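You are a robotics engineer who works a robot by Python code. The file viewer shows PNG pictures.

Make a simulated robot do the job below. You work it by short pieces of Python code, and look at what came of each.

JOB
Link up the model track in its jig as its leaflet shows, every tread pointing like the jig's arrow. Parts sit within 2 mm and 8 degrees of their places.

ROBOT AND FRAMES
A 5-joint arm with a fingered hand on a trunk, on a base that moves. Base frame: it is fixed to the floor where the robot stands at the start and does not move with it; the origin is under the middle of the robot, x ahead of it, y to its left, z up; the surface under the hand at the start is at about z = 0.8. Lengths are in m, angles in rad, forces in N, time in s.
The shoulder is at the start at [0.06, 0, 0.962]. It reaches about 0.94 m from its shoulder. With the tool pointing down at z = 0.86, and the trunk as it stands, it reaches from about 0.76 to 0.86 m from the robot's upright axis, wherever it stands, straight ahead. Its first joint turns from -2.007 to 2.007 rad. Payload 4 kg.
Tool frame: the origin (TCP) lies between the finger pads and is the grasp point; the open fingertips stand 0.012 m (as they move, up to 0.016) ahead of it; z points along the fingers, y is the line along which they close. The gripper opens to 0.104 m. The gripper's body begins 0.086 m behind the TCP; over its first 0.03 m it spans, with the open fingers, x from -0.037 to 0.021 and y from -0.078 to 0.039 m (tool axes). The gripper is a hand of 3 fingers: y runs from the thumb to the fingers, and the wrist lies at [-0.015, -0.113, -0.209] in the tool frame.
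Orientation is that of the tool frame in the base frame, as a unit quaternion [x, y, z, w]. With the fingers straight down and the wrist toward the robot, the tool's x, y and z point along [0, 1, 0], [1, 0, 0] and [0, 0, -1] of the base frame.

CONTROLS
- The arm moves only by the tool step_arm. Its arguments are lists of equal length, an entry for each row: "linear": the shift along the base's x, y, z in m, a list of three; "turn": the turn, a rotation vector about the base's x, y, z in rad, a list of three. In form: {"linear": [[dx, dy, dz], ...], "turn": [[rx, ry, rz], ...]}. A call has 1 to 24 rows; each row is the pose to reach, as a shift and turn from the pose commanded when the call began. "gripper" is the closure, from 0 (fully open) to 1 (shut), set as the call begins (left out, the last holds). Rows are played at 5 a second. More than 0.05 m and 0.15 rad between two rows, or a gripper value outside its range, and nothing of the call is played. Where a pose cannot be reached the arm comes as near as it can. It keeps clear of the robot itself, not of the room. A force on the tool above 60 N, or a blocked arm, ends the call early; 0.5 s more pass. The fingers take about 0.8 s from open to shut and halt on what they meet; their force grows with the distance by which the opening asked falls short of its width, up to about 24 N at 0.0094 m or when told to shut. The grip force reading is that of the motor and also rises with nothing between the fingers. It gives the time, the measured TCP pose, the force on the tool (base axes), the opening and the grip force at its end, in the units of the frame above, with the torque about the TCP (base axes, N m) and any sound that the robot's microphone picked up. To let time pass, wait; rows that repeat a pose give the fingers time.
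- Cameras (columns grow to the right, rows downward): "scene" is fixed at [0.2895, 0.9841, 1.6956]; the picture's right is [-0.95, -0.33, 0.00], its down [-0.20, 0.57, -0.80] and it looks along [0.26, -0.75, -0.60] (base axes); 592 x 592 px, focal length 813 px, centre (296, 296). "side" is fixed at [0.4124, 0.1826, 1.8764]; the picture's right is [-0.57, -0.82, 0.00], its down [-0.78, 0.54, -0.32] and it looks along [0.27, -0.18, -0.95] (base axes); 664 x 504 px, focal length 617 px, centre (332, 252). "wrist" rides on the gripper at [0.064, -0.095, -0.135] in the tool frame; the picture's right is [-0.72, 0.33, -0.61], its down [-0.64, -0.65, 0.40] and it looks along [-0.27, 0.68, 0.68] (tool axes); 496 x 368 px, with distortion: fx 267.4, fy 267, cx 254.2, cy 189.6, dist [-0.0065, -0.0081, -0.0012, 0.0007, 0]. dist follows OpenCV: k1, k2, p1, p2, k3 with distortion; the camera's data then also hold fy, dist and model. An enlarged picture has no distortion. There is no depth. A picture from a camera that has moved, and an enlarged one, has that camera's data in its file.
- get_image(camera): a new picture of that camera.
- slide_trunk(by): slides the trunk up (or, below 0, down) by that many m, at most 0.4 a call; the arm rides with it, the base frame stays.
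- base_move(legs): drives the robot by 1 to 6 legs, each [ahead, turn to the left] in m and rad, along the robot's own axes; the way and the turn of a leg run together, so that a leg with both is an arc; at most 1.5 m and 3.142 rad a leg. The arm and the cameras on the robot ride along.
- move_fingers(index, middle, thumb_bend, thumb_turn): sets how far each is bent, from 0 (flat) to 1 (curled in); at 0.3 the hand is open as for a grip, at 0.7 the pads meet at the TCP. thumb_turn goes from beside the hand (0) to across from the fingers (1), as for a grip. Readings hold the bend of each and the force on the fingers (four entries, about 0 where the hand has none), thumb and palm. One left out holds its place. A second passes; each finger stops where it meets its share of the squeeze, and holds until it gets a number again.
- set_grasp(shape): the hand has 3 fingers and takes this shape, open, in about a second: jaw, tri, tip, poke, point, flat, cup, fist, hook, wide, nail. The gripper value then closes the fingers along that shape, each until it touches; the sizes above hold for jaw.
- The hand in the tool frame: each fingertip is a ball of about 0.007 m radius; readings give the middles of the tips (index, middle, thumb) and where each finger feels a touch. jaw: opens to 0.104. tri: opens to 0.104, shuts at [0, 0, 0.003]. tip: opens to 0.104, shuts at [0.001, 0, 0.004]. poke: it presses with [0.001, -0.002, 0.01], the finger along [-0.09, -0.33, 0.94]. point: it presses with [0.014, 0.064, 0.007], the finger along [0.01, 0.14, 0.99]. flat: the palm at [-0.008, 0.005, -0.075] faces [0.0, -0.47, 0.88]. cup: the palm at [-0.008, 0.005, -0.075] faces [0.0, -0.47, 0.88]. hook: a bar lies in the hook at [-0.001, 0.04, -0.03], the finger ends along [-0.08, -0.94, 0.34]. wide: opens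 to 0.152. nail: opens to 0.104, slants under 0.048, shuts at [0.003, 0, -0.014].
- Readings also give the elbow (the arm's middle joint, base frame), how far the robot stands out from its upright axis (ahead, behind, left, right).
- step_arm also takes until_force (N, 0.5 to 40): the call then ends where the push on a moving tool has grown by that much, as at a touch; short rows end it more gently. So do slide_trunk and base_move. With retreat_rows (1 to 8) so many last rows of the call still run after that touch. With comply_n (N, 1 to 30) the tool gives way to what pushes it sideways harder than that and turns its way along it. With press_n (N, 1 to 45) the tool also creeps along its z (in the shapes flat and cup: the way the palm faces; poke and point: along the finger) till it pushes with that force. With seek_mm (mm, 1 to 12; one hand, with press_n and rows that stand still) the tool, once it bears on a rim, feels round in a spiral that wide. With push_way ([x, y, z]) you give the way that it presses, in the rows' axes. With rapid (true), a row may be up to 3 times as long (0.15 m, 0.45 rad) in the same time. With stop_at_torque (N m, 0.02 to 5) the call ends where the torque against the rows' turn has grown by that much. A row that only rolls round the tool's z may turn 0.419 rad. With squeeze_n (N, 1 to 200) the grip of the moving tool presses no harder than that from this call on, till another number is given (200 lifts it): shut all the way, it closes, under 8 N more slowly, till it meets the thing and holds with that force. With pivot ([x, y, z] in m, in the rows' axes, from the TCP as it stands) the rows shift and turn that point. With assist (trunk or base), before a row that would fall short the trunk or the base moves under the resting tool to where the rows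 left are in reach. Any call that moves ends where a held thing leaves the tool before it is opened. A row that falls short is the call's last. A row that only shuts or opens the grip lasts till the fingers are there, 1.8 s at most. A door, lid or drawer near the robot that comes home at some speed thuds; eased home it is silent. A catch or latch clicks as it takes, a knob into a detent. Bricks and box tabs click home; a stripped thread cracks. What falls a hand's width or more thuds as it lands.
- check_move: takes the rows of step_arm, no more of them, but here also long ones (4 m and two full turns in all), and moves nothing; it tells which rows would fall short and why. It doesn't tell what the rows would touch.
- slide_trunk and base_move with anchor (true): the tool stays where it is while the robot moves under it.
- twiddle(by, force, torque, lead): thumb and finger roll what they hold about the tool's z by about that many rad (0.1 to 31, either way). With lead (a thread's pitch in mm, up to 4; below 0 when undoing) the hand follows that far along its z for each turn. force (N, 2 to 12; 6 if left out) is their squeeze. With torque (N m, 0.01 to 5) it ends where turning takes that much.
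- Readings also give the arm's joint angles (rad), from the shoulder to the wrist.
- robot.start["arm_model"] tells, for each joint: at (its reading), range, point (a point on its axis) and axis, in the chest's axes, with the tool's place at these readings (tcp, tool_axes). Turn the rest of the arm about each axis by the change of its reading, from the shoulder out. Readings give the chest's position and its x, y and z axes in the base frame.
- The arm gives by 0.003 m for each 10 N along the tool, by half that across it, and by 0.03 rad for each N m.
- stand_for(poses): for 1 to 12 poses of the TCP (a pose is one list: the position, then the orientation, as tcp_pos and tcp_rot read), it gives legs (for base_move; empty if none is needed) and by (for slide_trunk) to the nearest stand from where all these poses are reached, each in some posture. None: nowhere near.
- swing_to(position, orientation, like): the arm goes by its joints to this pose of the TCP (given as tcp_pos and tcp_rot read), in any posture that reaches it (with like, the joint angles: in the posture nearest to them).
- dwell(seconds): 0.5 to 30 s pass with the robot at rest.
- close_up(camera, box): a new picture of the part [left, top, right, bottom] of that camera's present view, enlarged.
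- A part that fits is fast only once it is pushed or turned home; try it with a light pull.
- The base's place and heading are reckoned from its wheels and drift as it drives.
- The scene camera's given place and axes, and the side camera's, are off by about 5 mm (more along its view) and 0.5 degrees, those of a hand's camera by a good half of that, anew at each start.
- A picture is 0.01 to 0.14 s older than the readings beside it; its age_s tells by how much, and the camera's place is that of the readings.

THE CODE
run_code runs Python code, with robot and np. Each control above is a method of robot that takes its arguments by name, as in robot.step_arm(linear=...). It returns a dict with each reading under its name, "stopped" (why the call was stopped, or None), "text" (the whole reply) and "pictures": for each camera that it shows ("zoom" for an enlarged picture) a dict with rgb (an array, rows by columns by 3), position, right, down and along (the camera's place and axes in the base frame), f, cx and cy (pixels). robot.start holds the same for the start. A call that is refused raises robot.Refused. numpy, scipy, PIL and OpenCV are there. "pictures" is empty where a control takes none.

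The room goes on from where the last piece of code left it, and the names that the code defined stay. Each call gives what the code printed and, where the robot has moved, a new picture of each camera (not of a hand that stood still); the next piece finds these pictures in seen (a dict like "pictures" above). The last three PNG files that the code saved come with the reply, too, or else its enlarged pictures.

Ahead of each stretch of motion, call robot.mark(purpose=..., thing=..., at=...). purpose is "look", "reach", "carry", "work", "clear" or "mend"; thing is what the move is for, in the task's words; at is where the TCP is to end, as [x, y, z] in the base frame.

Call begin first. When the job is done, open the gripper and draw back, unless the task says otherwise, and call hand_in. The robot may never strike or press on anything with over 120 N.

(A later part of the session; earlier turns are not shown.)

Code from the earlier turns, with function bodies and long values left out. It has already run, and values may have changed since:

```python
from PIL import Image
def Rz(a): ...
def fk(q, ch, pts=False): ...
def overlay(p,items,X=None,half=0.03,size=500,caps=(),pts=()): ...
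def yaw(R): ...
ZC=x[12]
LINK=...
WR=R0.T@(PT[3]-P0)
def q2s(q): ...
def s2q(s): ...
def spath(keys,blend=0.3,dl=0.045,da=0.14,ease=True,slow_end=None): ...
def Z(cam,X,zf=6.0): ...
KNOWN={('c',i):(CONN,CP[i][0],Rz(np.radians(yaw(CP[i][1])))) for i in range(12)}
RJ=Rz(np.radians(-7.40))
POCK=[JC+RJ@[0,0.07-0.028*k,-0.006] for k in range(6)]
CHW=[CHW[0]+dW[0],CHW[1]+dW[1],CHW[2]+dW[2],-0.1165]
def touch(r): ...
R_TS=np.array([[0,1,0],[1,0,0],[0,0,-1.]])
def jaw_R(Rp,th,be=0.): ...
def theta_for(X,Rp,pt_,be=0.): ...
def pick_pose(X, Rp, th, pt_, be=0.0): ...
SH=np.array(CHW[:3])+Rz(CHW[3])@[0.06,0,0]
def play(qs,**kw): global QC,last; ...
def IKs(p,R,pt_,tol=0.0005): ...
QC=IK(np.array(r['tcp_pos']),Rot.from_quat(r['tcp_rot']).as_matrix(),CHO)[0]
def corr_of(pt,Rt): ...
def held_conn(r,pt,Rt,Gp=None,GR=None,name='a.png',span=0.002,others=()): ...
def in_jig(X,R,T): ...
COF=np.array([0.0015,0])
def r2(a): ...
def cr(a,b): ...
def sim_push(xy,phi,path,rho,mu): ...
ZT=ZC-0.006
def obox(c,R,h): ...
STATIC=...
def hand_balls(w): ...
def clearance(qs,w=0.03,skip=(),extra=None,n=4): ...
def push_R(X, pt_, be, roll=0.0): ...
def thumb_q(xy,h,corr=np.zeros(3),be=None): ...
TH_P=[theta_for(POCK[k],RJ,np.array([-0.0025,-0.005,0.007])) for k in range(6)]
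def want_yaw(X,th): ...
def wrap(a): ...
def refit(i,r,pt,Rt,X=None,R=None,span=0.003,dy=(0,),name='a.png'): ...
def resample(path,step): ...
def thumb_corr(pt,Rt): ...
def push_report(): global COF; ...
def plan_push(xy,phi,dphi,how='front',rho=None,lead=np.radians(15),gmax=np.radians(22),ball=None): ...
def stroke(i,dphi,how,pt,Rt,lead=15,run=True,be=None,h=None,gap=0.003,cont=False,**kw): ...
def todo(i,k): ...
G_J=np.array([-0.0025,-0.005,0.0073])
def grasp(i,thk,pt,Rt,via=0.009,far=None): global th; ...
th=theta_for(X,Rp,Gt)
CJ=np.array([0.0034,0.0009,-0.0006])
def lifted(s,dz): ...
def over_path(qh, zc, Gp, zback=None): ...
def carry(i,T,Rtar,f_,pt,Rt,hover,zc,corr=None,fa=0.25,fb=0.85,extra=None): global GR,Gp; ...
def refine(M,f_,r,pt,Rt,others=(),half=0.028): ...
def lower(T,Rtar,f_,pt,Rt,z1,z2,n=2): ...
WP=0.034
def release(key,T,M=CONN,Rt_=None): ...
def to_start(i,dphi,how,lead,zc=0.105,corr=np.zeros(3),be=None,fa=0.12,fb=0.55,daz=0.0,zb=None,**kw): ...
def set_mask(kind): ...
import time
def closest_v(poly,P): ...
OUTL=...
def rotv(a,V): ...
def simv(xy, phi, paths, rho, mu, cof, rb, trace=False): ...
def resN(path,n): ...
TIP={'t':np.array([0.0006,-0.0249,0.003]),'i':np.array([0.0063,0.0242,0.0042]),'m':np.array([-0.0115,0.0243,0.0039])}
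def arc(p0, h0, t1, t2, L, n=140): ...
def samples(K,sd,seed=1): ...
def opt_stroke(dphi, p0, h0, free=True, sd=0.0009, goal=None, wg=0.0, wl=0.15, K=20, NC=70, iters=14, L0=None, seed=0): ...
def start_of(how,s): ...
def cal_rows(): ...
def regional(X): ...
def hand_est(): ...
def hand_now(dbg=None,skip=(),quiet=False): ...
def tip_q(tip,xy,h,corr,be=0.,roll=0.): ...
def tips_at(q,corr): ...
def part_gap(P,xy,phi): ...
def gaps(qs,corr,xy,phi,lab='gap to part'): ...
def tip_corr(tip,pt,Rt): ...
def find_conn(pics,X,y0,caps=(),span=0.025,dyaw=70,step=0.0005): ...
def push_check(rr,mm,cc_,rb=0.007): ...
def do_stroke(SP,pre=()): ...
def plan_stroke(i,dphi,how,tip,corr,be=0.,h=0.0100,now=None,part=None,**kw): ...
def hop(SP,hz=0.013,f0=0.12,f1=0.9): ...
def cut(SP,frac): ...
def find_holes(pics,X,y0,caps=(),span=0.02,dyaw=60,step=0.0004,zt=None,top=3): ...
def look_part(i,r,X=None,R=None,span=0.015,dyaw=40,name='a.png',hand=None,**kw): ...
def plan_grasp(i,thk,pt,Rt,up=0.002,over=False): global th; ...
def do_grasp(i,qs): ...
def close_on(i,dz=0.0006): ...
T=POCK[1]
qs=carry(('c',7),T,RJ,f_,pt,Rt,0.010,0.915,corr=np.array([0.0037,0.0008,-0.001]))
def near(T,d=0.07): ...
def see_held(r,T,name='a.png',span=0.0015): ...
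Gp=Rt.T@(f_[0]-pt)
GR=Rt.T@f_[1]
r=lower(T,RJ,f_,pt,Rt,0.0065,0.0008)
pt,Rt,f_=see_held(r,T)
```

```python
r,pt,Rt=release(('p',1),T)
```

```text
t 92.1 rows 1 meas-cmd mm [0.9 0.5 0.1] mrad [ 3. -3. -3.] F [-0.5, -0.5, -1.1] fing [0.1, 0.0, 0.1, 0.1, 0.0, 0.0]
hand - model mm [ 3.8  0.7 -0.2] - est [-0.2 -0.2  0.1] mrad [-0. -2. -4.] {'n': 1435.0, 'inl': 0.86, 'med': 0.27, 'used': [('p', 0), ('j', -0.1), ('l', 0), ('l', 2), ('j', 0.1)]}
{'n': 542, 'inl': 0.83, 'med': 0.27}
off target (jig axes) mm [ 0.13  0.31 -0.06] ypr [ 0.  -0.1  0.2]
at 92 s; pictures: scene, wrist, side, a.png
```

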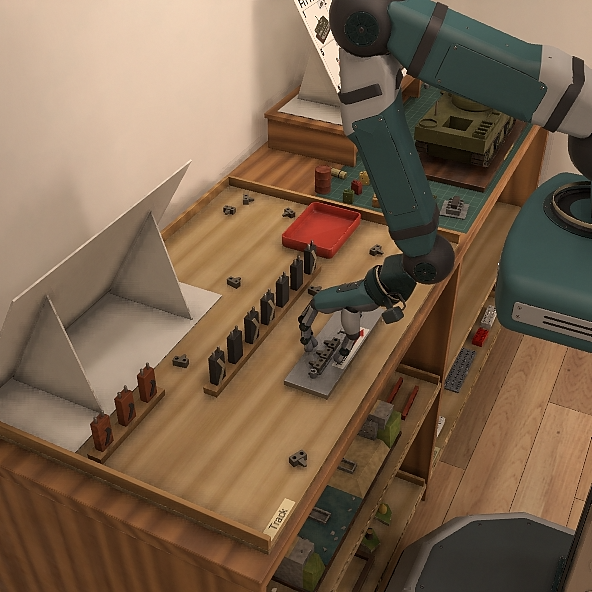

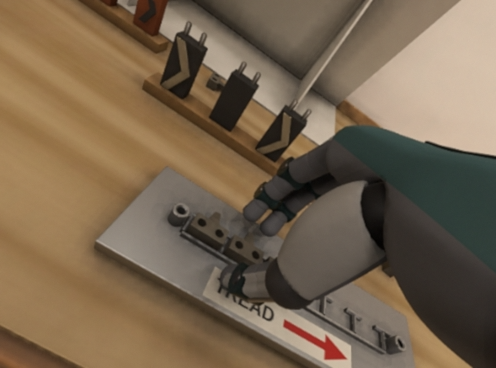

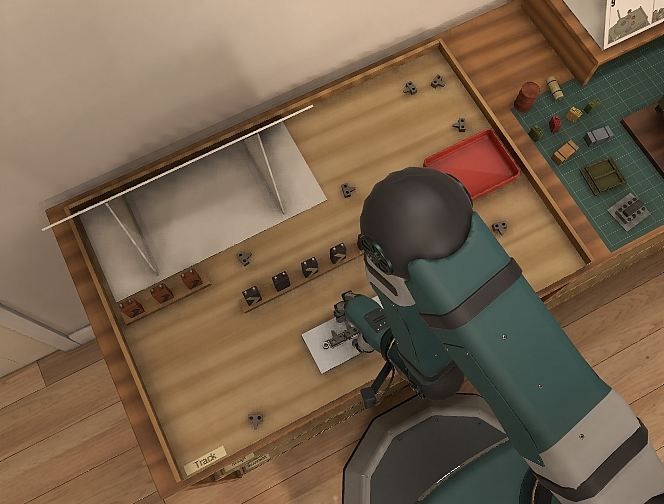

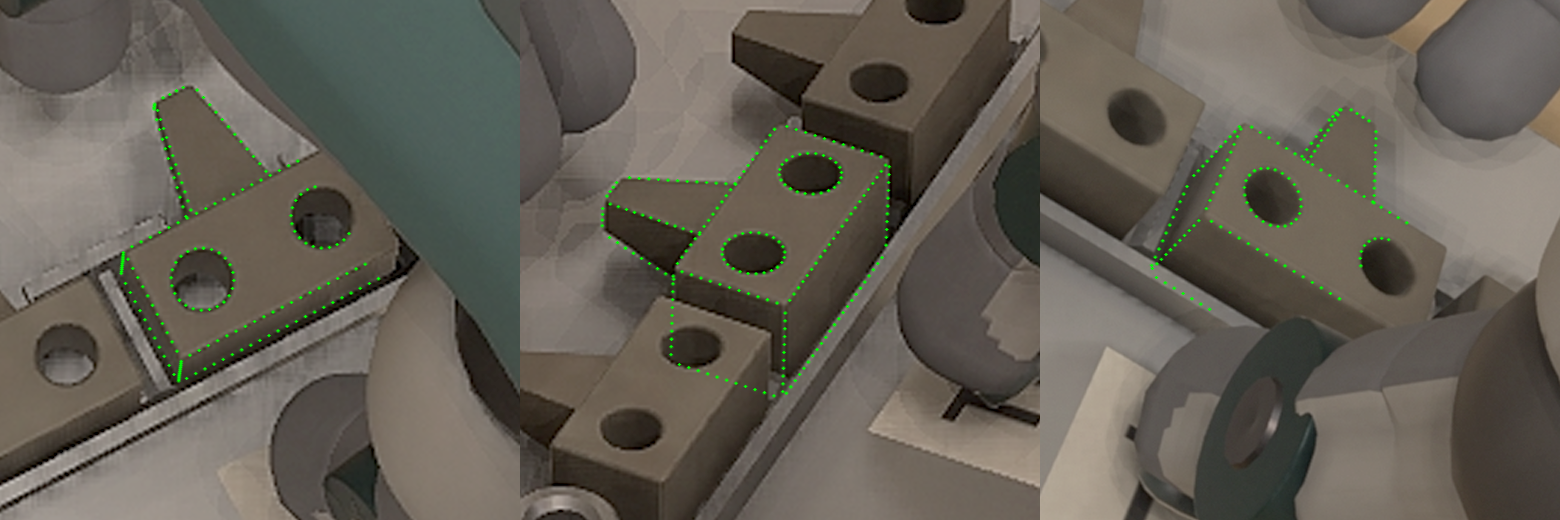

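```python
import itertools,io,contextlib
def contact(how,s):
    c,n={'front':((-6,-10.0),(1,0)),'horn':((16,-2.4),(-0.183,0.983)),'end':((-4.3,12),(0,-1)),'back':((6,11),(-1,0))}[how]
    return np.array([c[0],s*c[1]])/1000,np.array([n[0],s*n[1]],float)
def nominal(xy,phi,dphi,how,rho=0.0162):
    c,n=contact(how,np.sign(dphi));l=cr(c-COF,n);N=max(2,int(abs(dphi)/0.15)+1);cof=xy+r2(phi)@COF;out=[]
    for t in np.linspace(0,dphi,N+1):
        k=rho**2/l;cf=cof+k*r2(-np.pi/2)@(r2(phi+t)-r2(phi))@n;x=cf-r2(phi+t)@COF;out.append((x,phi+t,x+r2(phi+t)@(c-n*0.007)))
    return out
HB_P,HB_R=hand_balls(WP)
def boxes(skip):
    O=dict(STATIC);O.update({k:obox(X,R,[0.0085,0.013,0.037]) for k,(M,X,R) in KNOWN.items() if M is LINK and k not in skip});O.update({k:v for k,v in EXTRA.items()});return O
EXTRA={}
def hand_cost(p,R,O,conns):
    C=HB_P@R.T+p;d=min((np.linalg.norm(np.maximum(np.abs((C-c)@Rb)-h,0),axis=1)-HB_R).min() for c,Rb,h in O.values())
    for x,ph in conns:
        if np.linalg.norm(x-p[:2])<0.07: d=min(d,min(part_gap(p+R@v,x,ph) for v in TIP.values()))
    w=p+R@WR;L=np.linalg.norm(w-SH);return d,L
def quick_R(xy,tip):
    a=np.arctan2(xy[1]-SH[1],xy[0]-SH[0]);rr=np.hypot(xy[1]-SH[1],xy[0]-SH[0]);a-=(TIP[tip][0]+0.015*0)/rr;return Rz(a)@R_TS.T
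def part_cost(x,ph,O,conns):
    V=OUTL@r2(ph).T+x;C=np.c_[V,np.full(8,ZC)];d=min(np.linalg.norm(np.maximum(np.abs((C-c)@Rb)-h,0),axis=1).min() for c,Rb,h in O.values())
    for x2,p2 in conns:
        if np.linalg.norm(x2-x)<0.06: d=min(d,closest_v(OUTL,(V-x2)@r2(p2))[0].min(),closest_v(OUTL,(OUTL@r2(p2).T+x2-x)@r2(ph))[0].min())
    return d
def eval_seq(i,seq,thk,gone=(),zsh=None):
    X,Rp=KNOWN[('c',i)][1:];xy=X[:2].copy();phi=np.radians(yaw(Rp));O=boxes(());O={k:v for k,v in O.items() if np.linalg.norm(v[0][:2]-xy)<0.2+v[2].max()}
    conns=[(v[1][:2],np.radians(yaw(v[2]))) for k,v in KNOWN.items() if k[0]=='c' and k[1]!=i and k[1] not in gone];dm=(9,'');Lm=0;trav=0;lastp=None
    for n_,(how,tip,d) in enumerate(seq):
        tr=nominal(xy,phi,d,how);first=True
        for x,ph,b in tr:
            R=quick_R(b,tip);p=np.r_[b,ZT+0.010]-R@TIP[tip];dh,L=hand_cost(p,R,O,conns);Lm=max(Lm,L)
            ds=min(part_gap(p+R@v,x,ph) for k,v in TIP.items() if k!=tip)+0.002
            dm=min(dm,(dh,'hand%d'%n_),(ds,'self%d'%n_))
            if not first: dm=min(dm,(part_cost(x,ph,O,conns),'part%d'%n_))
            if lastp is not None: trav+=np.linalg.norm(p-lastp)+(0.03 if first else 0)
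            lastp=p;first=False
        xy,phi=tr[-1][:2]
    Rg=jaw_R(Rz(phi),thk);p=np.r_[xy,ZC]-Rg@G_J;dh,L=hand_cost(p,Rg,O,conns);dm=min(dm,(dh,'grasp'));trav+=np.linalg.norm(p-lastp)
    return dm,max(Lm,L),trav,xy,phi
def search(i,k,gone=(),thk=None,top=6,both_ways=False,dmin=0.005,Lmax=0.688):
    thk=TH_P[k] if thk is None else thk;X,Rp=KNOWN[('c',i)][1:];d0=wrap(want_yaw(X,thk)-np.radians(yaw(Rp)));out=[];H=('front','horn','end','back')
    for d in [d0]+([d0-np.sign(d0)*2*np.pi] if both_ways else []):
        seqs=[[(h,t,d)] for h in H for t in 'tim']
        ok1={}
        for h,t,f in itertools.product(H,'tim',(0.25,0.4,0.55,0.7)):
            dm=eval_seq(i,[(h,t,d*f)],thk,gone)
            if (dm[0][0]>dmin*0.5 or dm[0][1]=='grasp'): seqs+=[[(h,t,d*f),(h2,t2,d*(1-f))] for h2 in H[:2] for t2 in 'tim' if (h2,t2)!=(h,t)]
        for sq in seqs:
            dm,L,trav,xy,phi=eval_seq(i,sq,thk,gone)
            out.append((trav+10*max(0,dmin-dm[0])+10*max(0,L-Lmax)+0.015*sum(h in('end','back') for h,_,_ in sq),[(h,t,round(np.degrees(a))) for h,t,a in sq],round(dm[0]*1000,1),dm[1],round(L,3),xy.round(3)))
    out.sort(key=lambda t:t[0]);print('conn',i,'gone',gone,'turn',round(np.degrees(d0)))
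    for o in out[:top]: print('  ',round(o[0],3),*o[1:])
t0=time.time()
search(10,3);search(8,3);search(9,3);print(time.time()-t0)
```

```text
conn 10 gone () turn -93
   0.098 [('front', 't', -93)] 3.0 hand0 0.63 [ 0.814 -0.368]
   0.136 [('horn', 't', -37), ('front', 't', -56)] 4.9 hand1 0.633 [ 0.805 -0.389]
   0.138 [('horn', 't', -23), ('front', 't', -70)] 4.9 hand1 0.633 [ 0.81  -0.382]
   0.15 [('horn', 't', -51), ('front', 't', -42)] 3.3 grasp 0.633 [ 0.799 -0.395]
   0.162 [('front', 't', -65), ('horn', 'm', -28)] 3.0 hand0 0.614 [ 0.797 -0.371]
   0.168 [('front', 't', -51), ('horn', 'm', -42)] 3.0 hand0 0.608 [ 0.789 -0.375]
conn 8 gone () turn -116
   0.168 [('end', 'i', -116)] 6.8 hand0 0.674 [ 0.863 -0.276]
   0.172 [('end', 'i', -46), ('front', 't', -70)] 6.8 hand0 0.681 [ 0.896 -0.326]
   0.184 [('end', 'i', -64), ('front', 't', -52)] 6.8 hand0 0.674 [ 0.882 -0.318]
   0.189 [('front', 'i', -64), ('horn', 'm', -52)] 2.8 hand0 0.688 [ 0.91  -0.338]
   0.19 [('front', 'i', -46), ('horn', 'm', -70)] 2.8 hand0 0.687 [ 0.905 -0.348]
   0.197 [('end', 'i', -81), ('front', 't', -35)] 6.7 hand0 0.674 [ 0.872 -0.306]
conn 9 gone () turn 125
   0.22 [('end', 'i', 31), ('horn', 'i', 94)] 2.0 grasp 0.685 [ 0.892 -0.368]
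   0.23 [('end', 'm', 31), ('horn', 'i', 94)] 2.0 grasp 0.685 [ 0.892 -0.368]
   0.231 [('back', 'i', 125)] -7.2 hand0 0.681 [ 0.885 -0.354]
   0.239 [('end', 'i', 50), ('front', 'm', 75)] 3.4 self1 0.68 [ 0.862 -0.4  ]
   0.24 [('back', 'm', 125)] -7.2 hand0 0.68 [ 0.885 -0.354]
   0.25 [('end', 'i', 50), ('front', 't', 75)] -2.1 hand1 0.683 [ 0.862 -0.4  ]
10.375969648361206
at 92 s; pictures: none, as the robot has not moved
```

```python
search(9,5,gone=(8,10));search(9,4,gone=(8,));search(8,4,gone=(10,),top=8);search(10,4,gone=(8,),top=3);search(10,5,gone=(8,9),top=3)
p=Z('side',np.array([0.85,-0.37,ZC]),3.0);Image.fromarray(overlay(p,[KNOWN[('c',i)] for i in (8,9,10)],X=np.array([0.84,-0.37,ZC]),half=0.13,size=900)).save('a.png')
```

```text
conn 9 gone (8, 10) turn 134
   0.179 [('back', 'i', 134)] -1.4 self0 0.681 [ 0.882 -0.353]
   0.194 [('end', 'i', 34), ('horn', 'i', 101)] 5.6 hand0 0.684 [ 0.891 -0.364]
   0.205 [('end', 'm', 34), ('horn', 'i', 101)] 6.4 self0 0.684 [ 0.891 -0.364]
   0.208 [('end', 'm', 74), ('front', 't', 60)] 4.4 hand1 0.68 [ 0.849 -0.389]
   0.215 [('end', 'm', 54), ('horn', 'i', 80)] 6.4 self0 0.68 [ 0.87  -0.355]
   0.216 [('end', 'm', 134)] 1.9 hand0 0.68 [ 0.796 -0.392]
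conn 9 gone (8,) turn 130
   0.175 [('back', 'i', 130)] -1.3 self0 0.68 [ 0.884 -0.354]
   0.192 [('end', 'i', 32), ('horn', 'i', 97)] 5.6 hand0 0.685 [ 0.891 -0.366]
   0.195 [('end', 'm', 71), ('front', 't', 58)] 5.6 hand1 0.68 [ 0.849 -0.389]
   0.202 [('end', 'm', 32), ('horn', 'i', 97)] 6.4 self0 0.685 [ 0.891 -0.366]
   0.21 [('end', 'm', 91), ('front', 't', 39)] 6.4 self0 0.68 [ 0.832 -0.383]
   0.223 [('back', 'm', 130)] -5.2 self0 0.68 [ 0.884 -0.354]
conn 8 gone (10,) turn -112
   0.164 [('end', 'i', -112)] 6.8 hand0 0.674 [ 0.861 -0.279]
   0.166 [('end', 'i', -45), ('front', 't', -67)] 6.9 hand0 0.679 [ 0.896 -0.325]
   0.177 [('end', 'i', -61), ('front', 't', -50)] 6.8 hand0 0.674 [ 0.882 -0.318]
   0.19 [('end', 'i', -78), ('front', 't', -34)] 6.8 hand0 0.674 [ 0.871 -0.307]
   0.192 [('end', 'i', -28), ('horn', 'm', -84)] 7.2 hand0 0.674 [ 0.879 -0.363]
   0.194 [('end', 'm', -28), ('horn', 'm', -84)] 3.4 self0 0.674 [ 0.879 -0.363]
   0.198 [('front', 'i', -61), ('horn', 'm', -50)] 2.8 hand0 0.689 [ 0.91  -0.338]
   0.199 [('front', 'i', -45), ('horn', 'm', -67)] 2.8 hand0 0.689 [ 0.905 -0.348]
conn 10 gone (8,) turn -89
   0.093 [('front', 't', -89)] 3.0 hand0 0.627 [ 0.812 -0.367]
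   0.131 [('horn', 't', -36), ('front', 't', -53)] 5.0 hand1 0.631 [ 0.804 -0.387]
   0.133 [('horn', 't', -49), ('front', 't', -40)] 4.6 hand1 0.632 [ 0.799 -0.393]
conn 10 gone (8, 9) turn -85
   0.088 [('front', 't', -85)] 3.0 hand0 0.625 [ 0.81  -0.366]
   0.126 [('horn', 't', -34), ('front', 't', -51)] 5.0 hand1 0.628 [ 0.803 -0.386]
   0.127 [('horn', 't', -47), ('front', 't', -38)] 4.7 hand1 0.631 [ 0.798 -0.391]
at 92 s; pictures: a.png
```

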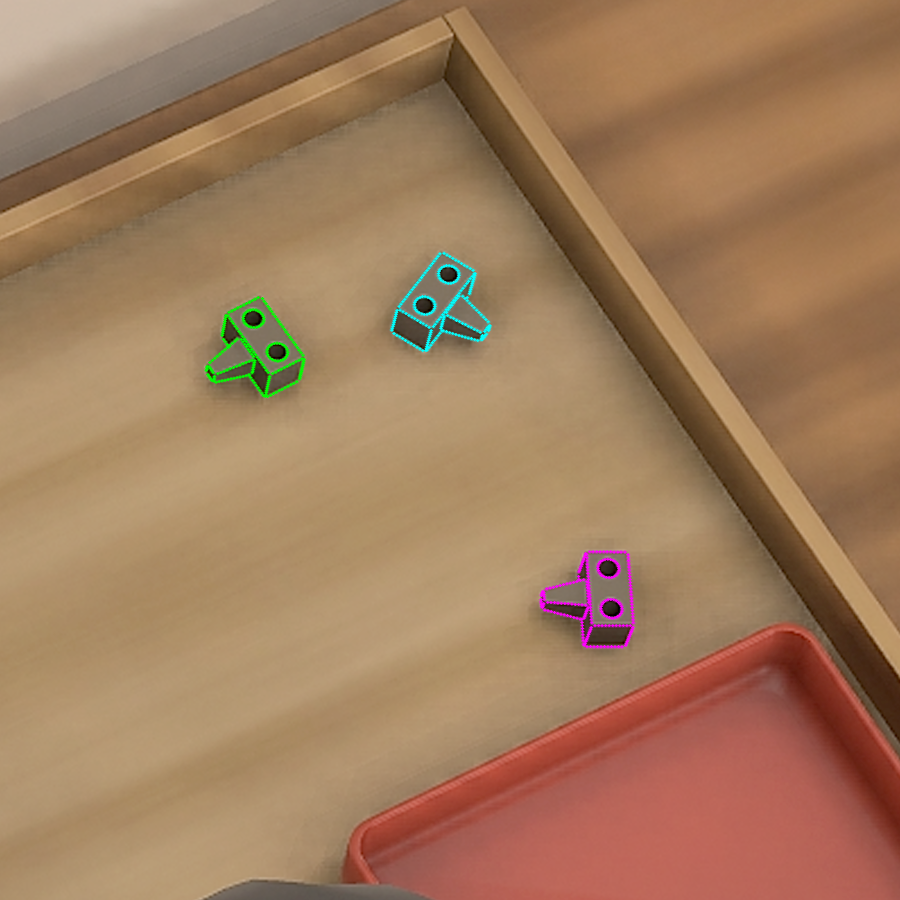

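```python
def quiet(f,*a,**k):
    with contextlib.redirect_stdout(io.StringIO()): return f(*a,**k)
def plen(qs):
    P_=np.array([fk(q,CHW)[0] for q in [QC]+list(qs)]);return np.linalg.norm(np.diff(P_,axis=0),axis=1).sum()
def transit(qg,up=0.02,dn=0.02,w=WP,extra=None,skip=(),want=0.012,zs=(0.86,0.88,0.90,0.915,0.93),fas=(0.1,0.25,0.4),fbs=(0.55,0.7,0.85),ends=2):
    s0=q2s(QC);sg=q2s(qg);z0=fk(QC,CHW)[0][2];zg=fk(qg,CHW)[0][2];best=None
    for zc,fa,fb in itertools.product(zs,fas,fbs):
        a=lifted(s0,max(zc-z0,up));b=lifted(sg,max(zc-zg,dn))
        qs=spath([s0,lifted(s0,up),a+(b-a)*fa,a+(b-a)*fb,lifted(sg,dn),sg],blend=0.45)
        if max(q[2] for q in qs)>2.555 or min(q[2] for q in qs)<0.24: continue
        L=plen(qs)
        if best is not None and L>best[0]: continue
        d=min_clear(qs[ends-1:len(qs)-ends],w,extra,skip);J=L+20*max(0,want-d)
        if best is None or J<best[0]: best=(J,qs,(zc,fa,fb),d)
    print('transit',best[2],'mid clearance',round(best[3]*1000,1),'rows',len(best[1]));return best[1]
def min_clear(qs,w,extra,skip):
    global QC
    if len(qs)<2: return 1
    keep=QC;QC=qs[0]
    try: return quiet(clearance,qs[1:],w,skip,extra)[0][1][0]
    finally: QC=keep
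def plan_stroke(i,dphi,how,tip,corr,be=0.,h=0.0102,now=None,part=None,p0=None,**kw):
    X,Rp=part or KNOWN[('c',i)][1:];phi=np.radians(yaw(Rp));s=np.sign(dphi);p1,h0=start_of(how,s);per={'end':0.05,'front':0.04}.get(how,0.036)
    if now is not None: p1=r2(-phi)@(now[:2]-X[:2]);kw=dict(dict(free=False,sd=0.0007,L0=abs(dphi)*per+0.001),**kw)
    elif p0 is not None: p1=np.array(p0);kw=dict(dict(free=False,L0=abs(dphi)*per+0.003),**kw)
    else: kw=dict(dict(L0=abs(dphi)*per+0.003),**kw)
    path,sh,ph=opt_stroke(dphi,p1,h0,**dict(dict(iters=18),**kw));W=path@r2(phi).T+X[:2];end=X[:2]+r2(phi)@sh
    n=max(1,int(np.ceil(np.linalg.norm(np.diff(W,axis=0),axis=1).sum()/0.007)));Wn=resN(W,n+1)
    qs=[tip_q(tip,p_,h,corr,be) for p_ in Wn]
    Pf=resN(W,4*n*6+1);_,_,tr=simv(X[None,:2],np.array([phi]),Pf[:,None,:],np.array([0.0162]),np.array([0.07]),np.array([0.001]),0.007,trace=True)
    qq=[a+(b-a)*t for a,b in zip(qs[:-1],qs[1:]) for t in (0.25,0.5,0.75,1)]
    print('other tips',{k:round(1000*float(min(part_gap(tips_at(q,corr)[k],t[0,:2],t[0,2]) for q,t in zip(qq,tr[5::6]))),1) for k in TIP if k!=tip},'ends at',end.round(4),round(np.degrees(phi+ph),1),
      'ball in part',[(r2(-t[0,2])@(p_-t[0,:2])*1000).round(0).tolist() for p_,t in list(zip(Pf[1:],tr))[len(tr)//4-1::len(tr)//4]])
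    return dict(i=i,qs=qs,W=W,end=end,phi=phi+ph,tip=tip,h=h,corr=corr,be=be,X=X,phi0=phi)
corr=np.array([0.0008,-0.0012,0.0])
SP=plan_stroke(10,np.radians(-93),'front','t',corr,p0=[-0.016,0.0095])
ap=transit(SP['qs'][0],dn=0.028)
gaps(ap[-4:],corr,SP['X'],SP['phi0']);res=clearance(ap+SP['qs'][1:],WP,skip=[('c',10)],n=7);print(len(ap))
```

```text
stroke len 72.0 mm, turn -86.7 +- 8.2 (min -99 max -69) shift [ 35.1 -27.1] +- [6.8 3. ] start [-16.    9.5] heading [  9. -29. -38.]
other tips {'i': 9.7, 'm': 10.4} ends at [ 0.8184 -0.3628] -31.7 ball in part [[-13.0, 7.0], [-13.0, 7.0], [-13.0, 9.0], [-13.0, 12.0]]
transit (0.915, 0.25, 0.55) mid clearance 5.9 rows 16
gap to part {'t': np.float64(2.8), 'i': np.float64(20.8), 'm': np.float64(28.3)}
clearance [('rimR', 1.1, 16), ('tray', 1.5, 16), ('table', 1.7, 27), (('p', 1), 4.9, 1), (('c', 9), 5.6, 27), (('p', 2), 6.4, 1), (('p', 0), 10.1, 1)] of 27
16
at 92 s; pictures: none, as the robot has not moved
```

```python
def restyle(SP,rolls=(0,0),bes=(0,0),corr=None,h=None):
    n=len(SP['qs'])-1;Wn=resN(SP['W'],n+1);corr=SP['corr'] if corr is None else corr;h=h or SP['h']
    return dict(SP,corr=corr,h=h,qs=[tip_q(SP['tip'],p_,h,corr,np.radians(b),np.radians(a)) for p_,a,b in zip(Wn,np.linspace(*rolls,n+1),np.linspace(*bes,n+1))])
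SP=plan_stroke(10,np.radians(-93),'front','t',corr,p0=[-0.0152,0.009])
SP=restyle(SP,(-7,0),(-1.5,0))
qh=s2q(lifted(q2s(SP['qs'][0]),0.016))
ap=transit(qh,dn=0.012,ends=3)
gaps(ap[-4:]+SP['qs'][:1],corr,SP['X'],SP['phi0']);res=clearance(ap+SP['qs'],WP,skip=[('c',10)],n=10);print(len(ap))
res=clearance(ap,WP,skip=[('c',10)],n=8)
if res[0][1][0]>0.003:
    robot.mark(purpose='reach',thing='connector',at=fk(SP['qs'][0],CHW)[0].tolist())
    r=play(ap);pt,Rt,X2,ph2=look_part(10,r,span=0.005,dyaw=12)
```

```text
stroke len 71.9 mm, turn -85.8 +- 8.7 (min -99 max -68) shift [ 36.2 -26.9] +- [7.2 3.2] start [-15.2   9. ] heading [  9. -28. -40.]
other tips {'i': 9.7, 'm': 10.4} ends at [ 0.8189 -0.3619] -30.8 ball in part [[-13.0, 7.0], [-13.0, 7.0], [-13.0, 9.0], [-13.0, 11.0]]
transit (0.915, 0.25, 0.55) mid clearance 11.8 rows 16
gap to part {'t': np.float64(2.0), 'i': np.float64(19.3), 'm': np.float64(25.0)}
clearance [('table', 1.7, 28), ('tray', 1.9, 17), (('p', 1), 4.6, 1), (('c', 9), 6.0, 28), (('p', 2), 6.2, 1), (('p', 0), 9.9, 1), ('jig', 10.1, 1), ('rimR', 11.3, 17), (('l', 4), 11.8, 5), (('l', 3), 12.3, 4)] of 28
16
clearance [(('p', 1), 4.6, 1), (('p', 2), 6.2, 1), (('p', 0), 9.9, 1), ('jig', 10.1, 1), ('tray', 10.3, 16), (('l', 4), 11.8, 5), ('rimR', 12.0, 16), (('l', 3), 12.3, 4)] of 16
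t 95.6 rows 16 meas-cmd mm [ 0.9 -1.2 -1.8] mrad [ 4. -1. -3.] F [0.3, -1.1, 0.9] fing [0.0, 0.0, 0.1, 0.1, 0.0, 0.0]
hand - model mm [ 0.9 -1.9 -1.7] - est [-1.  -0.8 -0.6] mrad [ 3.  1. -1.] {'n': 472.0, 'inl': 0.95, 'med': 0.26, 'used': [('c', 8), ('c', 9)]}
conn 10 [ 0.776  -0.3762  0.8201] yaw 55.4 {'n': 660, 'inl': 0.79, 'med': 0.38} plan | holes say [-0.3  0.1] -0.4 | off guess [-0.1 -0.1] 0.4
tips in part {'t': [-15.4, 8.7, 24.6], 'i': [-2.1, -38.9, 23.9], 'm': [-19.5, -41.8, 26.3]}
at 96 s; pictures: scene, wrist, side, a.png
```

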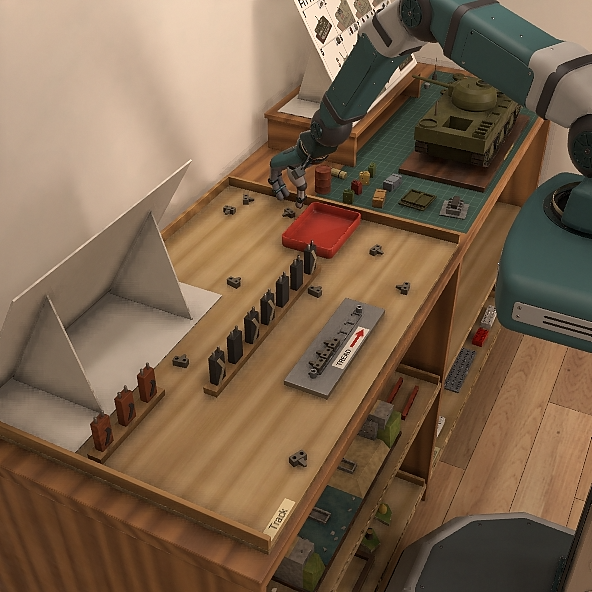

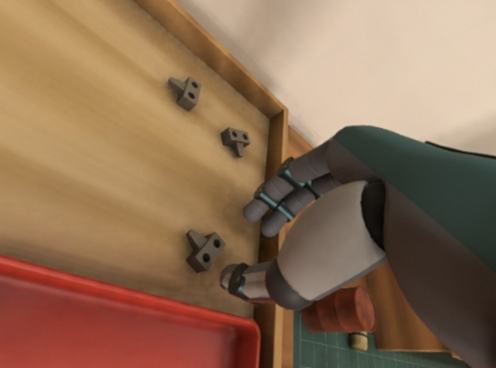

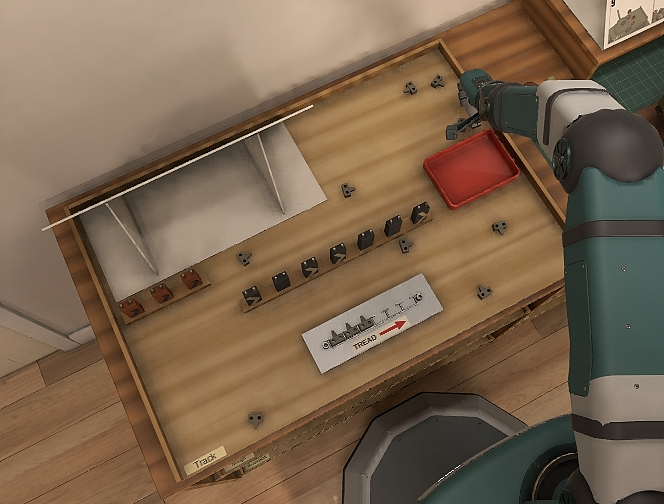

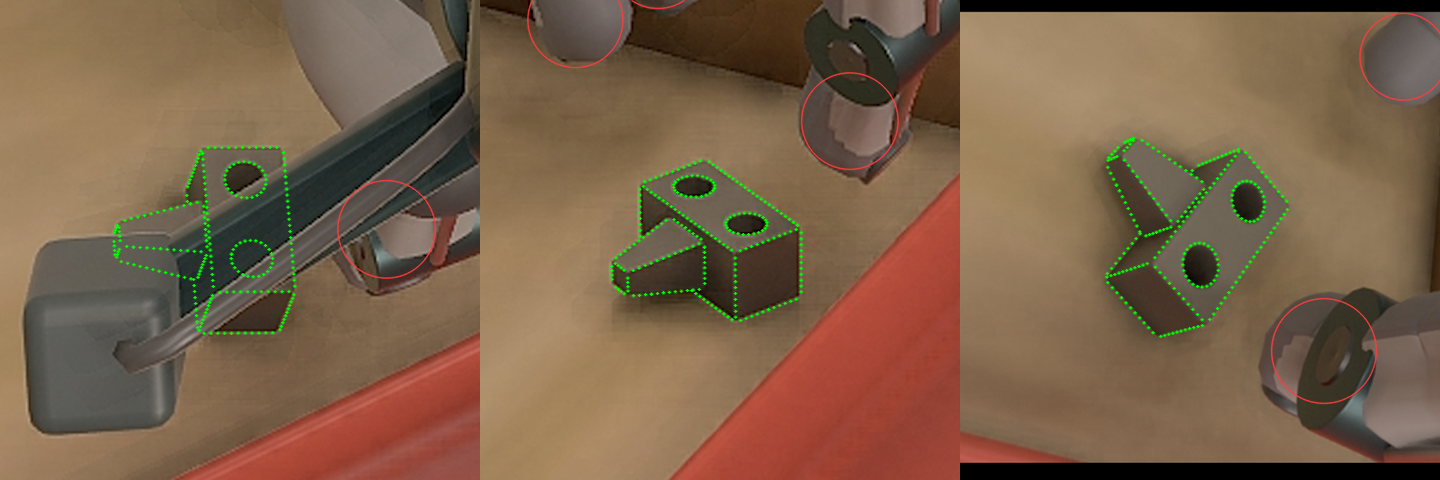

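```python
def nom_stroke(i,dphi,how,tip,corr,start=None,h=0.0102,rolls=(0,0),bes=(0,0),gap=0.0025):
    X,Rp=KNOWN[('c',i)][1:];phi=np.radians(yaw(Rp));c,n=contact(how,np.sign(dphi))
    b=np.array([t[2] for t in nominal(X[:2],phi,dphi,how)]);b=resN(b,60)
    if start is None: W=np.vstack([b[0]-r2(phi)@n*gap,b])
    else:
        lat=abs(cr(r2(phi)@n,start[:2]-b[0]));k=np.searchsorted(np.linalg.norm(b-b[0],axis=1),min(1.2*lat,0.004));W=np.vstack([start[:2],b[min(k,59):]])
    W=resN(W,141);L=np.linalg.norm(np.diff(W,axis=0),axis=1).sum();nr=max(1,int(np.ceil(L/0.007)))
    rho,mu,cof,off,dph=samples(20,0.0007);xy,ph=simv(X[:2]+off,phi+dph,np.repeat(resN(resN(W,nr+1),141)[:,None,:],20,1),rho,mu,cof,0.007)
    be_=rotv(-ph,W[-1]-xy)*1000
    print('len %.1f turn %.1f +- %.1f'%(L*1000,np.degrees(ph.mean()-phi),np.degrees(ph.std())),'ends',xy.mean(0).round(4),'ball in part',be_.mean(0).round(1),'+-',be_.std(0).round(1))
    return restyle(dict(i=i,qs=[0]*(nr+1),W=W,end=xy.mean(0),phi=ph.mean(),tip=tip,h=h,corr=corr,be=0,X=X,phi0=phi),rolls,bes)
corr=tip_corr('t',pt,Rt);corr[2]=-0.001;print(corr)
SP=nom_stroke(10,np.radians(-45),'front','t',corr,rolls=(-7,-3),bes=(-1.5,-0.7),h=0.0104,gap=0.0022)
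pre=[s2q(lifted(q2s(SP['qs'][0]),0.006)),SP['qs'][0]]
res=clearance(pre+SP['qs'][1:],WP,skip=[('c',10)])
r,pt,Rt=do_stroke(SP,pre);todo(10,3)
```

```text
[ 0.0009 -0.0018 -0.001 ]
len 32.8 turn -45.1 +- 2.7 ends [ 0.792  -0.3633] ball in part [-13.    8.9] +- [0.  1.4]
clearance [('tray', 1.5, 2), ('table', 3.2, 7), ('rimR', 11.7, 1), (('c', 9), 32.2, 7)] of 7
t 97.4 rows 7 meas-cmd mm [ 0.3 -0.8 -0.4] mrad [-4. -3.  0.] F [-0.2, -0.1, -0.1] fing [0.1, 0.0, 0.0, 0.1, 0.0, 0.1]
hand - model mm [ 1.5 -2.5 -1. ] - est [ 1.1 -0.4 -1. ] mrad [-4. -0.  5.] {'n': 435.0, 'inl': 0.93, 'med': 0.29, 'used': [('c', 8), ('c', 9)]}
conn 10 [ 0.7915 -0.3618  0.8201] yaw 11.4 {'n': 475, 'inl': 0.68, 'med': 0.58} shape | holes say [0.1 0.1] -0.1 | off guess [-0.5  1.5] 1.1
tips in part {'t': [-12.3, 6.6, 10.3], 'i': [29.4, -20.0, 9.5], 'm': [18.3, -33.8, 10.8]}
turned -43.9 of -45.1 tip off plan [ 0.5 -0.8 -0.1]
left to turn -47.9
at 98 s; pictures: scene, wrist, side, a.png
```

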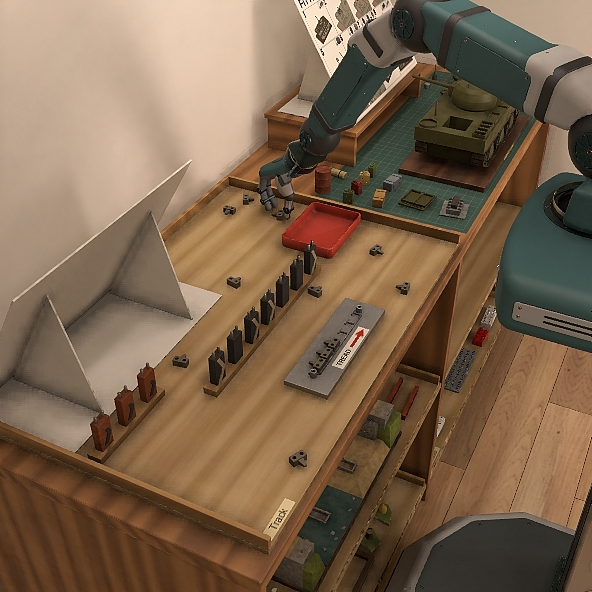

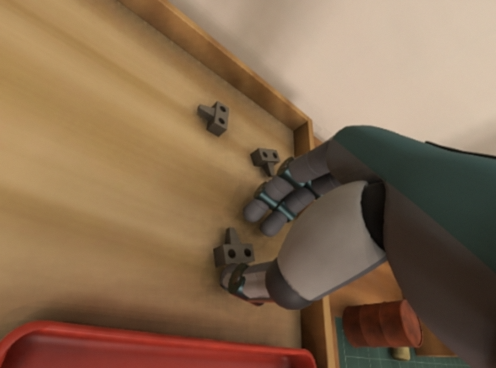

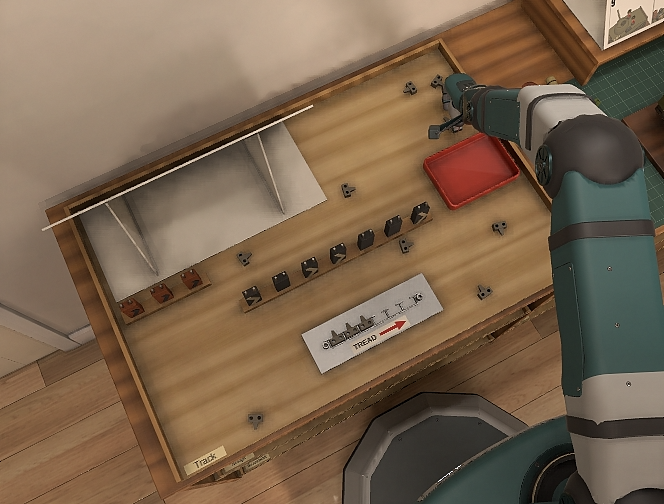

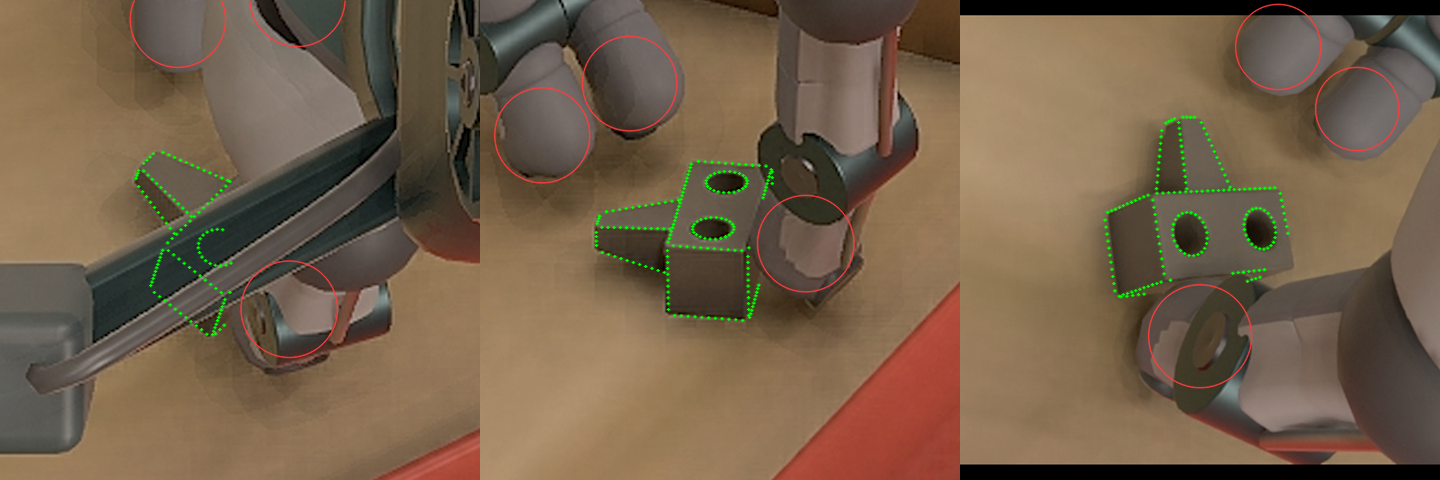

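```python
corr=(tip_corr('t',pt,Rt)+corr)/2
SP=nom_stroke(10,np.radians(-47),'front','t',corr,start=pt+Rt@TIP['t'],rolls=(-3,2),bes=(-0.7,0),h=0.0106)
res=clearance(SP['qs'][1:],WP,skip=[('c',10)]);assert res[0][1][0]>0.001
r,pt,Rt=do_stroke(SP);todo(10,3)
```

```text
len 33.4 turn -45.8 +- 2.9 ends [ 0.8134 -0.3636] ball in part [-13.    8.5] +- [0.  1.6]
clearance [('table', 2.7, 5), (('c', 9), 12.7, 5), ('tray', 16.8, 1), (('c', 8), 32.0, 5)] of 5
t 99.2 rows 5 meas-cmd mm [ 1.6 -2.1 -1.9] mrad [ 0. -1. -1.] F [0.3, 0.2, 0.1] fing [0.0, 0.1, 0.0, 0.0, 0.0, 0.0]
hand - model mm [ 1.5 -2.8 -0.9] - est [-0.7  0.3  0.8] mrad [-1.  1.  3.] {'n': 246.0, 'inl': 0.95, 'med': 0.28, 'used': [('c', 8)]}
conn 10 [ 0.8141 -0.3629  0.8201] yaw -32.4 {'n': 217, 'inl': 0.94, 'med': 0.31} plan | holes say [ 2.1 11.3] 47.0 | off guess [0.7 0.7] 2.0
tips in part {'t': [-12.3, 7.6, 10.7], 'i': [36.9, 12.7, 9.7], 'm': [36.8, -5.1, 9.4]}
turned -43.8 of -45.8 tip off plan [ 0.3 -0.7  0.1]
left to turn -3.2
at 99 s; pictures: scene, wrist, side, a.png
```

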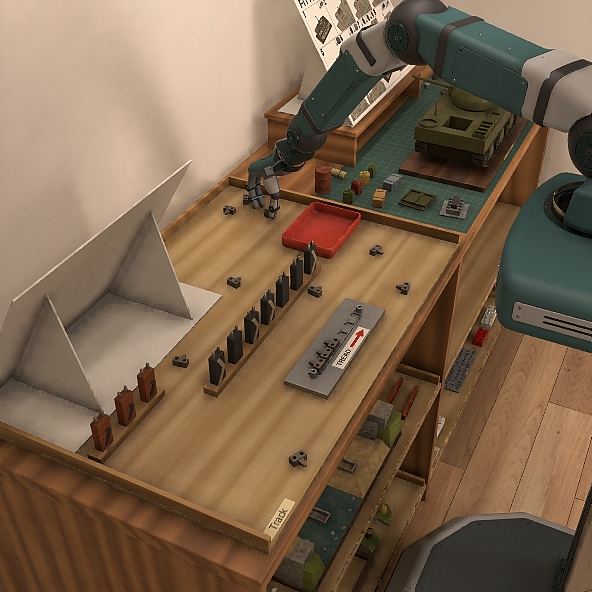

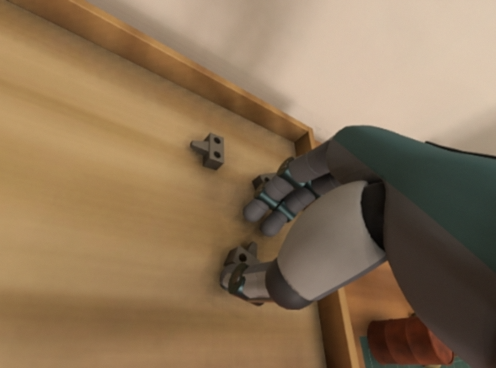

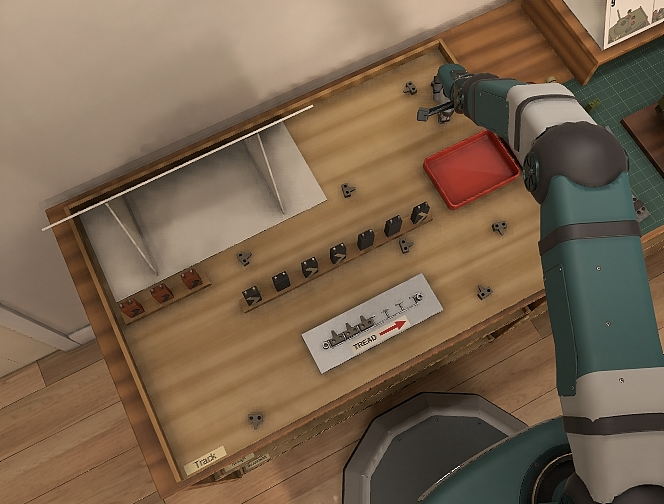

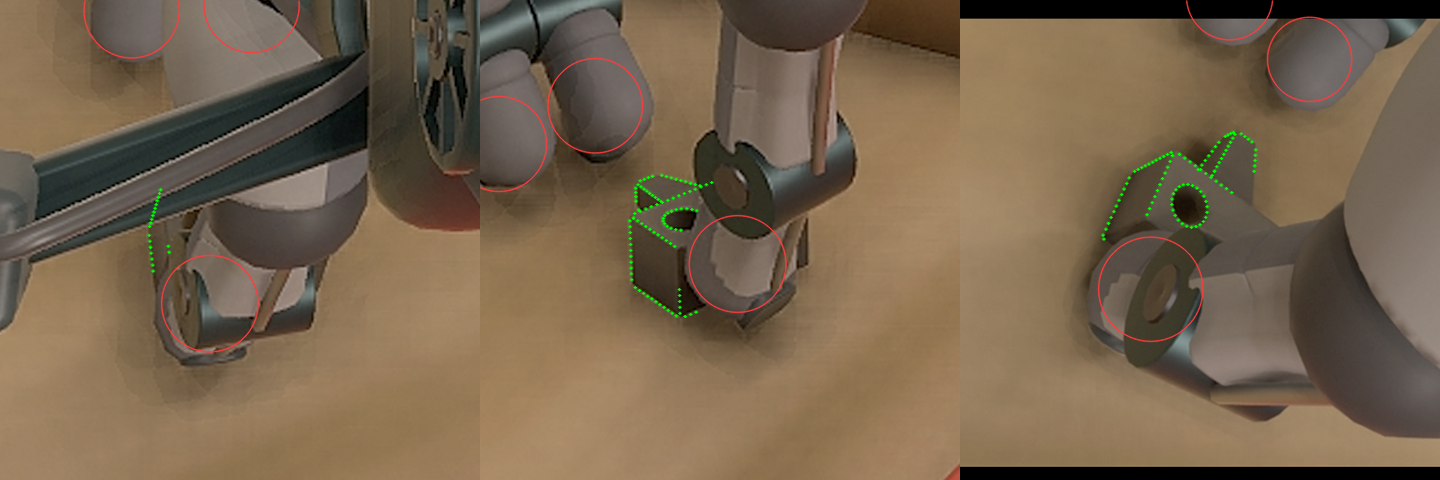

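```python
def plan_grasp(i,thk,pt,Rt,up=0.002,over=False,mode='side',G=None):
    global th
    G=G_J if G is None else G
    X,Rp=KNOWN[('c',i)][1:];tp=theta_for(X,Rp,G);th=np.clip(thk+np.clip((tp-thk)/3,-0.025,0.025),-np.radians(9.7),np.radians(9.7))
    Rg,dy=pick_pose(X,Rp,th,G);print('tilt',round(np.degrees(th),1),'for',round(np.degrees(thk),1),'mismatch',round(dy,1))
    corr=(corr_of(pt,Rt)+regional(pt)[:3])/2;qg=IKs(X-corr,Rg,G)
    d=Rp.T@(pt+Rt@G-X);s0=q2s(QC);sg=q2s(qg)
    def at(dd,f): 
        Rv=pick_pose(X+Rp@dd,Rp,th*f,G)[0];return q2s(IKs(X+Rp@dd-corr,Rv,G))
    if mode=='over': keys=[s0,lifted(s0,0.016),at(np.array([0,0,0.016]),1),sg]
    elif mode=='side': keys=[s0,at(np.array([0.001,d[1]*0.85,up]),0.5),at(np.array([0.0005,d[1]*0.3,up]),0.9),sg]
    else: keys=[s0,sg]
    qs=spath(keys,blend=0.4)
    if len(qs)==1: qs=[(QC+qs[0])/2,qs[0]]
    g2=gaps(qs,corr,X,np.radians(yaw(Rp)),'gap after row 1');res=clearance(qs,WP,skip=[('c',i)])
    return qs,g2,res
qs,g,res=plan_grasp(10,TH_P[3],pt,Rt,mode='direct')
assert min(g.values())>0.001 and res[0][1][0]>-0.001
r,pt,Rt=do_grasp(10,qs)
Gn=Rt.T@(KNOWN[('c',10)][1]-pt)
if abs(Gn[0]-G_J[0])<0.0025 and abs(Gn[2]-G_J[2])<0.0015: r,pt,Rt,f_=close_on(10,dz=0.0003)
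```

```text
tilt 2.5 for 3.3 mismatch -2.1
gap after row 1 {'t': np.float64(4.2), 'i': np.float64(5.6), 'm': np.float64(6.5)}
clearance [('table', 2.4, 2), (('c', 9), 15.1, 1), (('c', 8), 34.3, 1), ('tray', 34.7, 2)] of 2
t 99.9 rows 2 meas-cmd mm [ 0.5 -0.2 -1. ] mrad [-3. -4. -1.] F [0.2, -0.6, 0.0] fing [0.0, 0.0, 0.2, 0.1, 0.0, 0.0]
hand - model mm [ 0.8 -1.8 -1.1] - est [-0.5  0.1  0.3] mrad [-6. -4.  5.] {'n': 253.0, 'inl': 0.95, 'med': 0.29, 'used': [('c', 8)]}
conn 10 [ 0.8144 -0.3631  0.8201] yaw -32.7 {'n': 383, 'inl': 0.81, 'med': 0.44} holes | holes say [-0.3  0.2] 0.3 | off guess [ 0.3 -0.2] -0.3
tips in part {'t': [-21.2, 3.7, 10.1], 'i': [28.1, 8.1, 9.5], 'm': [27.7, -9.6, 9.0]}
part in jaw [-2.71 -3.65  7.14] yaw,pitch,roll [1.5 0.4 0.1]
t 101.4 rows 2 meas-cmd mm [ 0.5 -0.4 -1. ] mrad [-6. -4.  1.] F [-0.9, 0.3, 1.1] fing [3.5, 3.6, 0.0, 0.1, 5.5, 0.0]
touch [[0.0012, 0.0066, 0.0064], [-0.0064, 0.0058, 0.0052], [0.0002, -0.0101, 0.0041]]
0.0047 6.8
hand - model mm [ 0.6 -1.8 -1.3] - est [-0.5  0.   0.4] mrad [-5. -2.  5.] {'n': 253.0, 'inl': 0.94, 'med': 0.3, 'used': [('c', 8)]}
{'n': 255, 'inl': 0.68, 'med': 0.44} world ypr [-41.4  10.8  -3.7] z 0.8215
part in jaw [ 0.21 -6.32  6.05] yaw,pitch,roll [-7.2 11.  -3.6]
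at 101 s; pictures: scene, wrist, side, a.png, b.png
```

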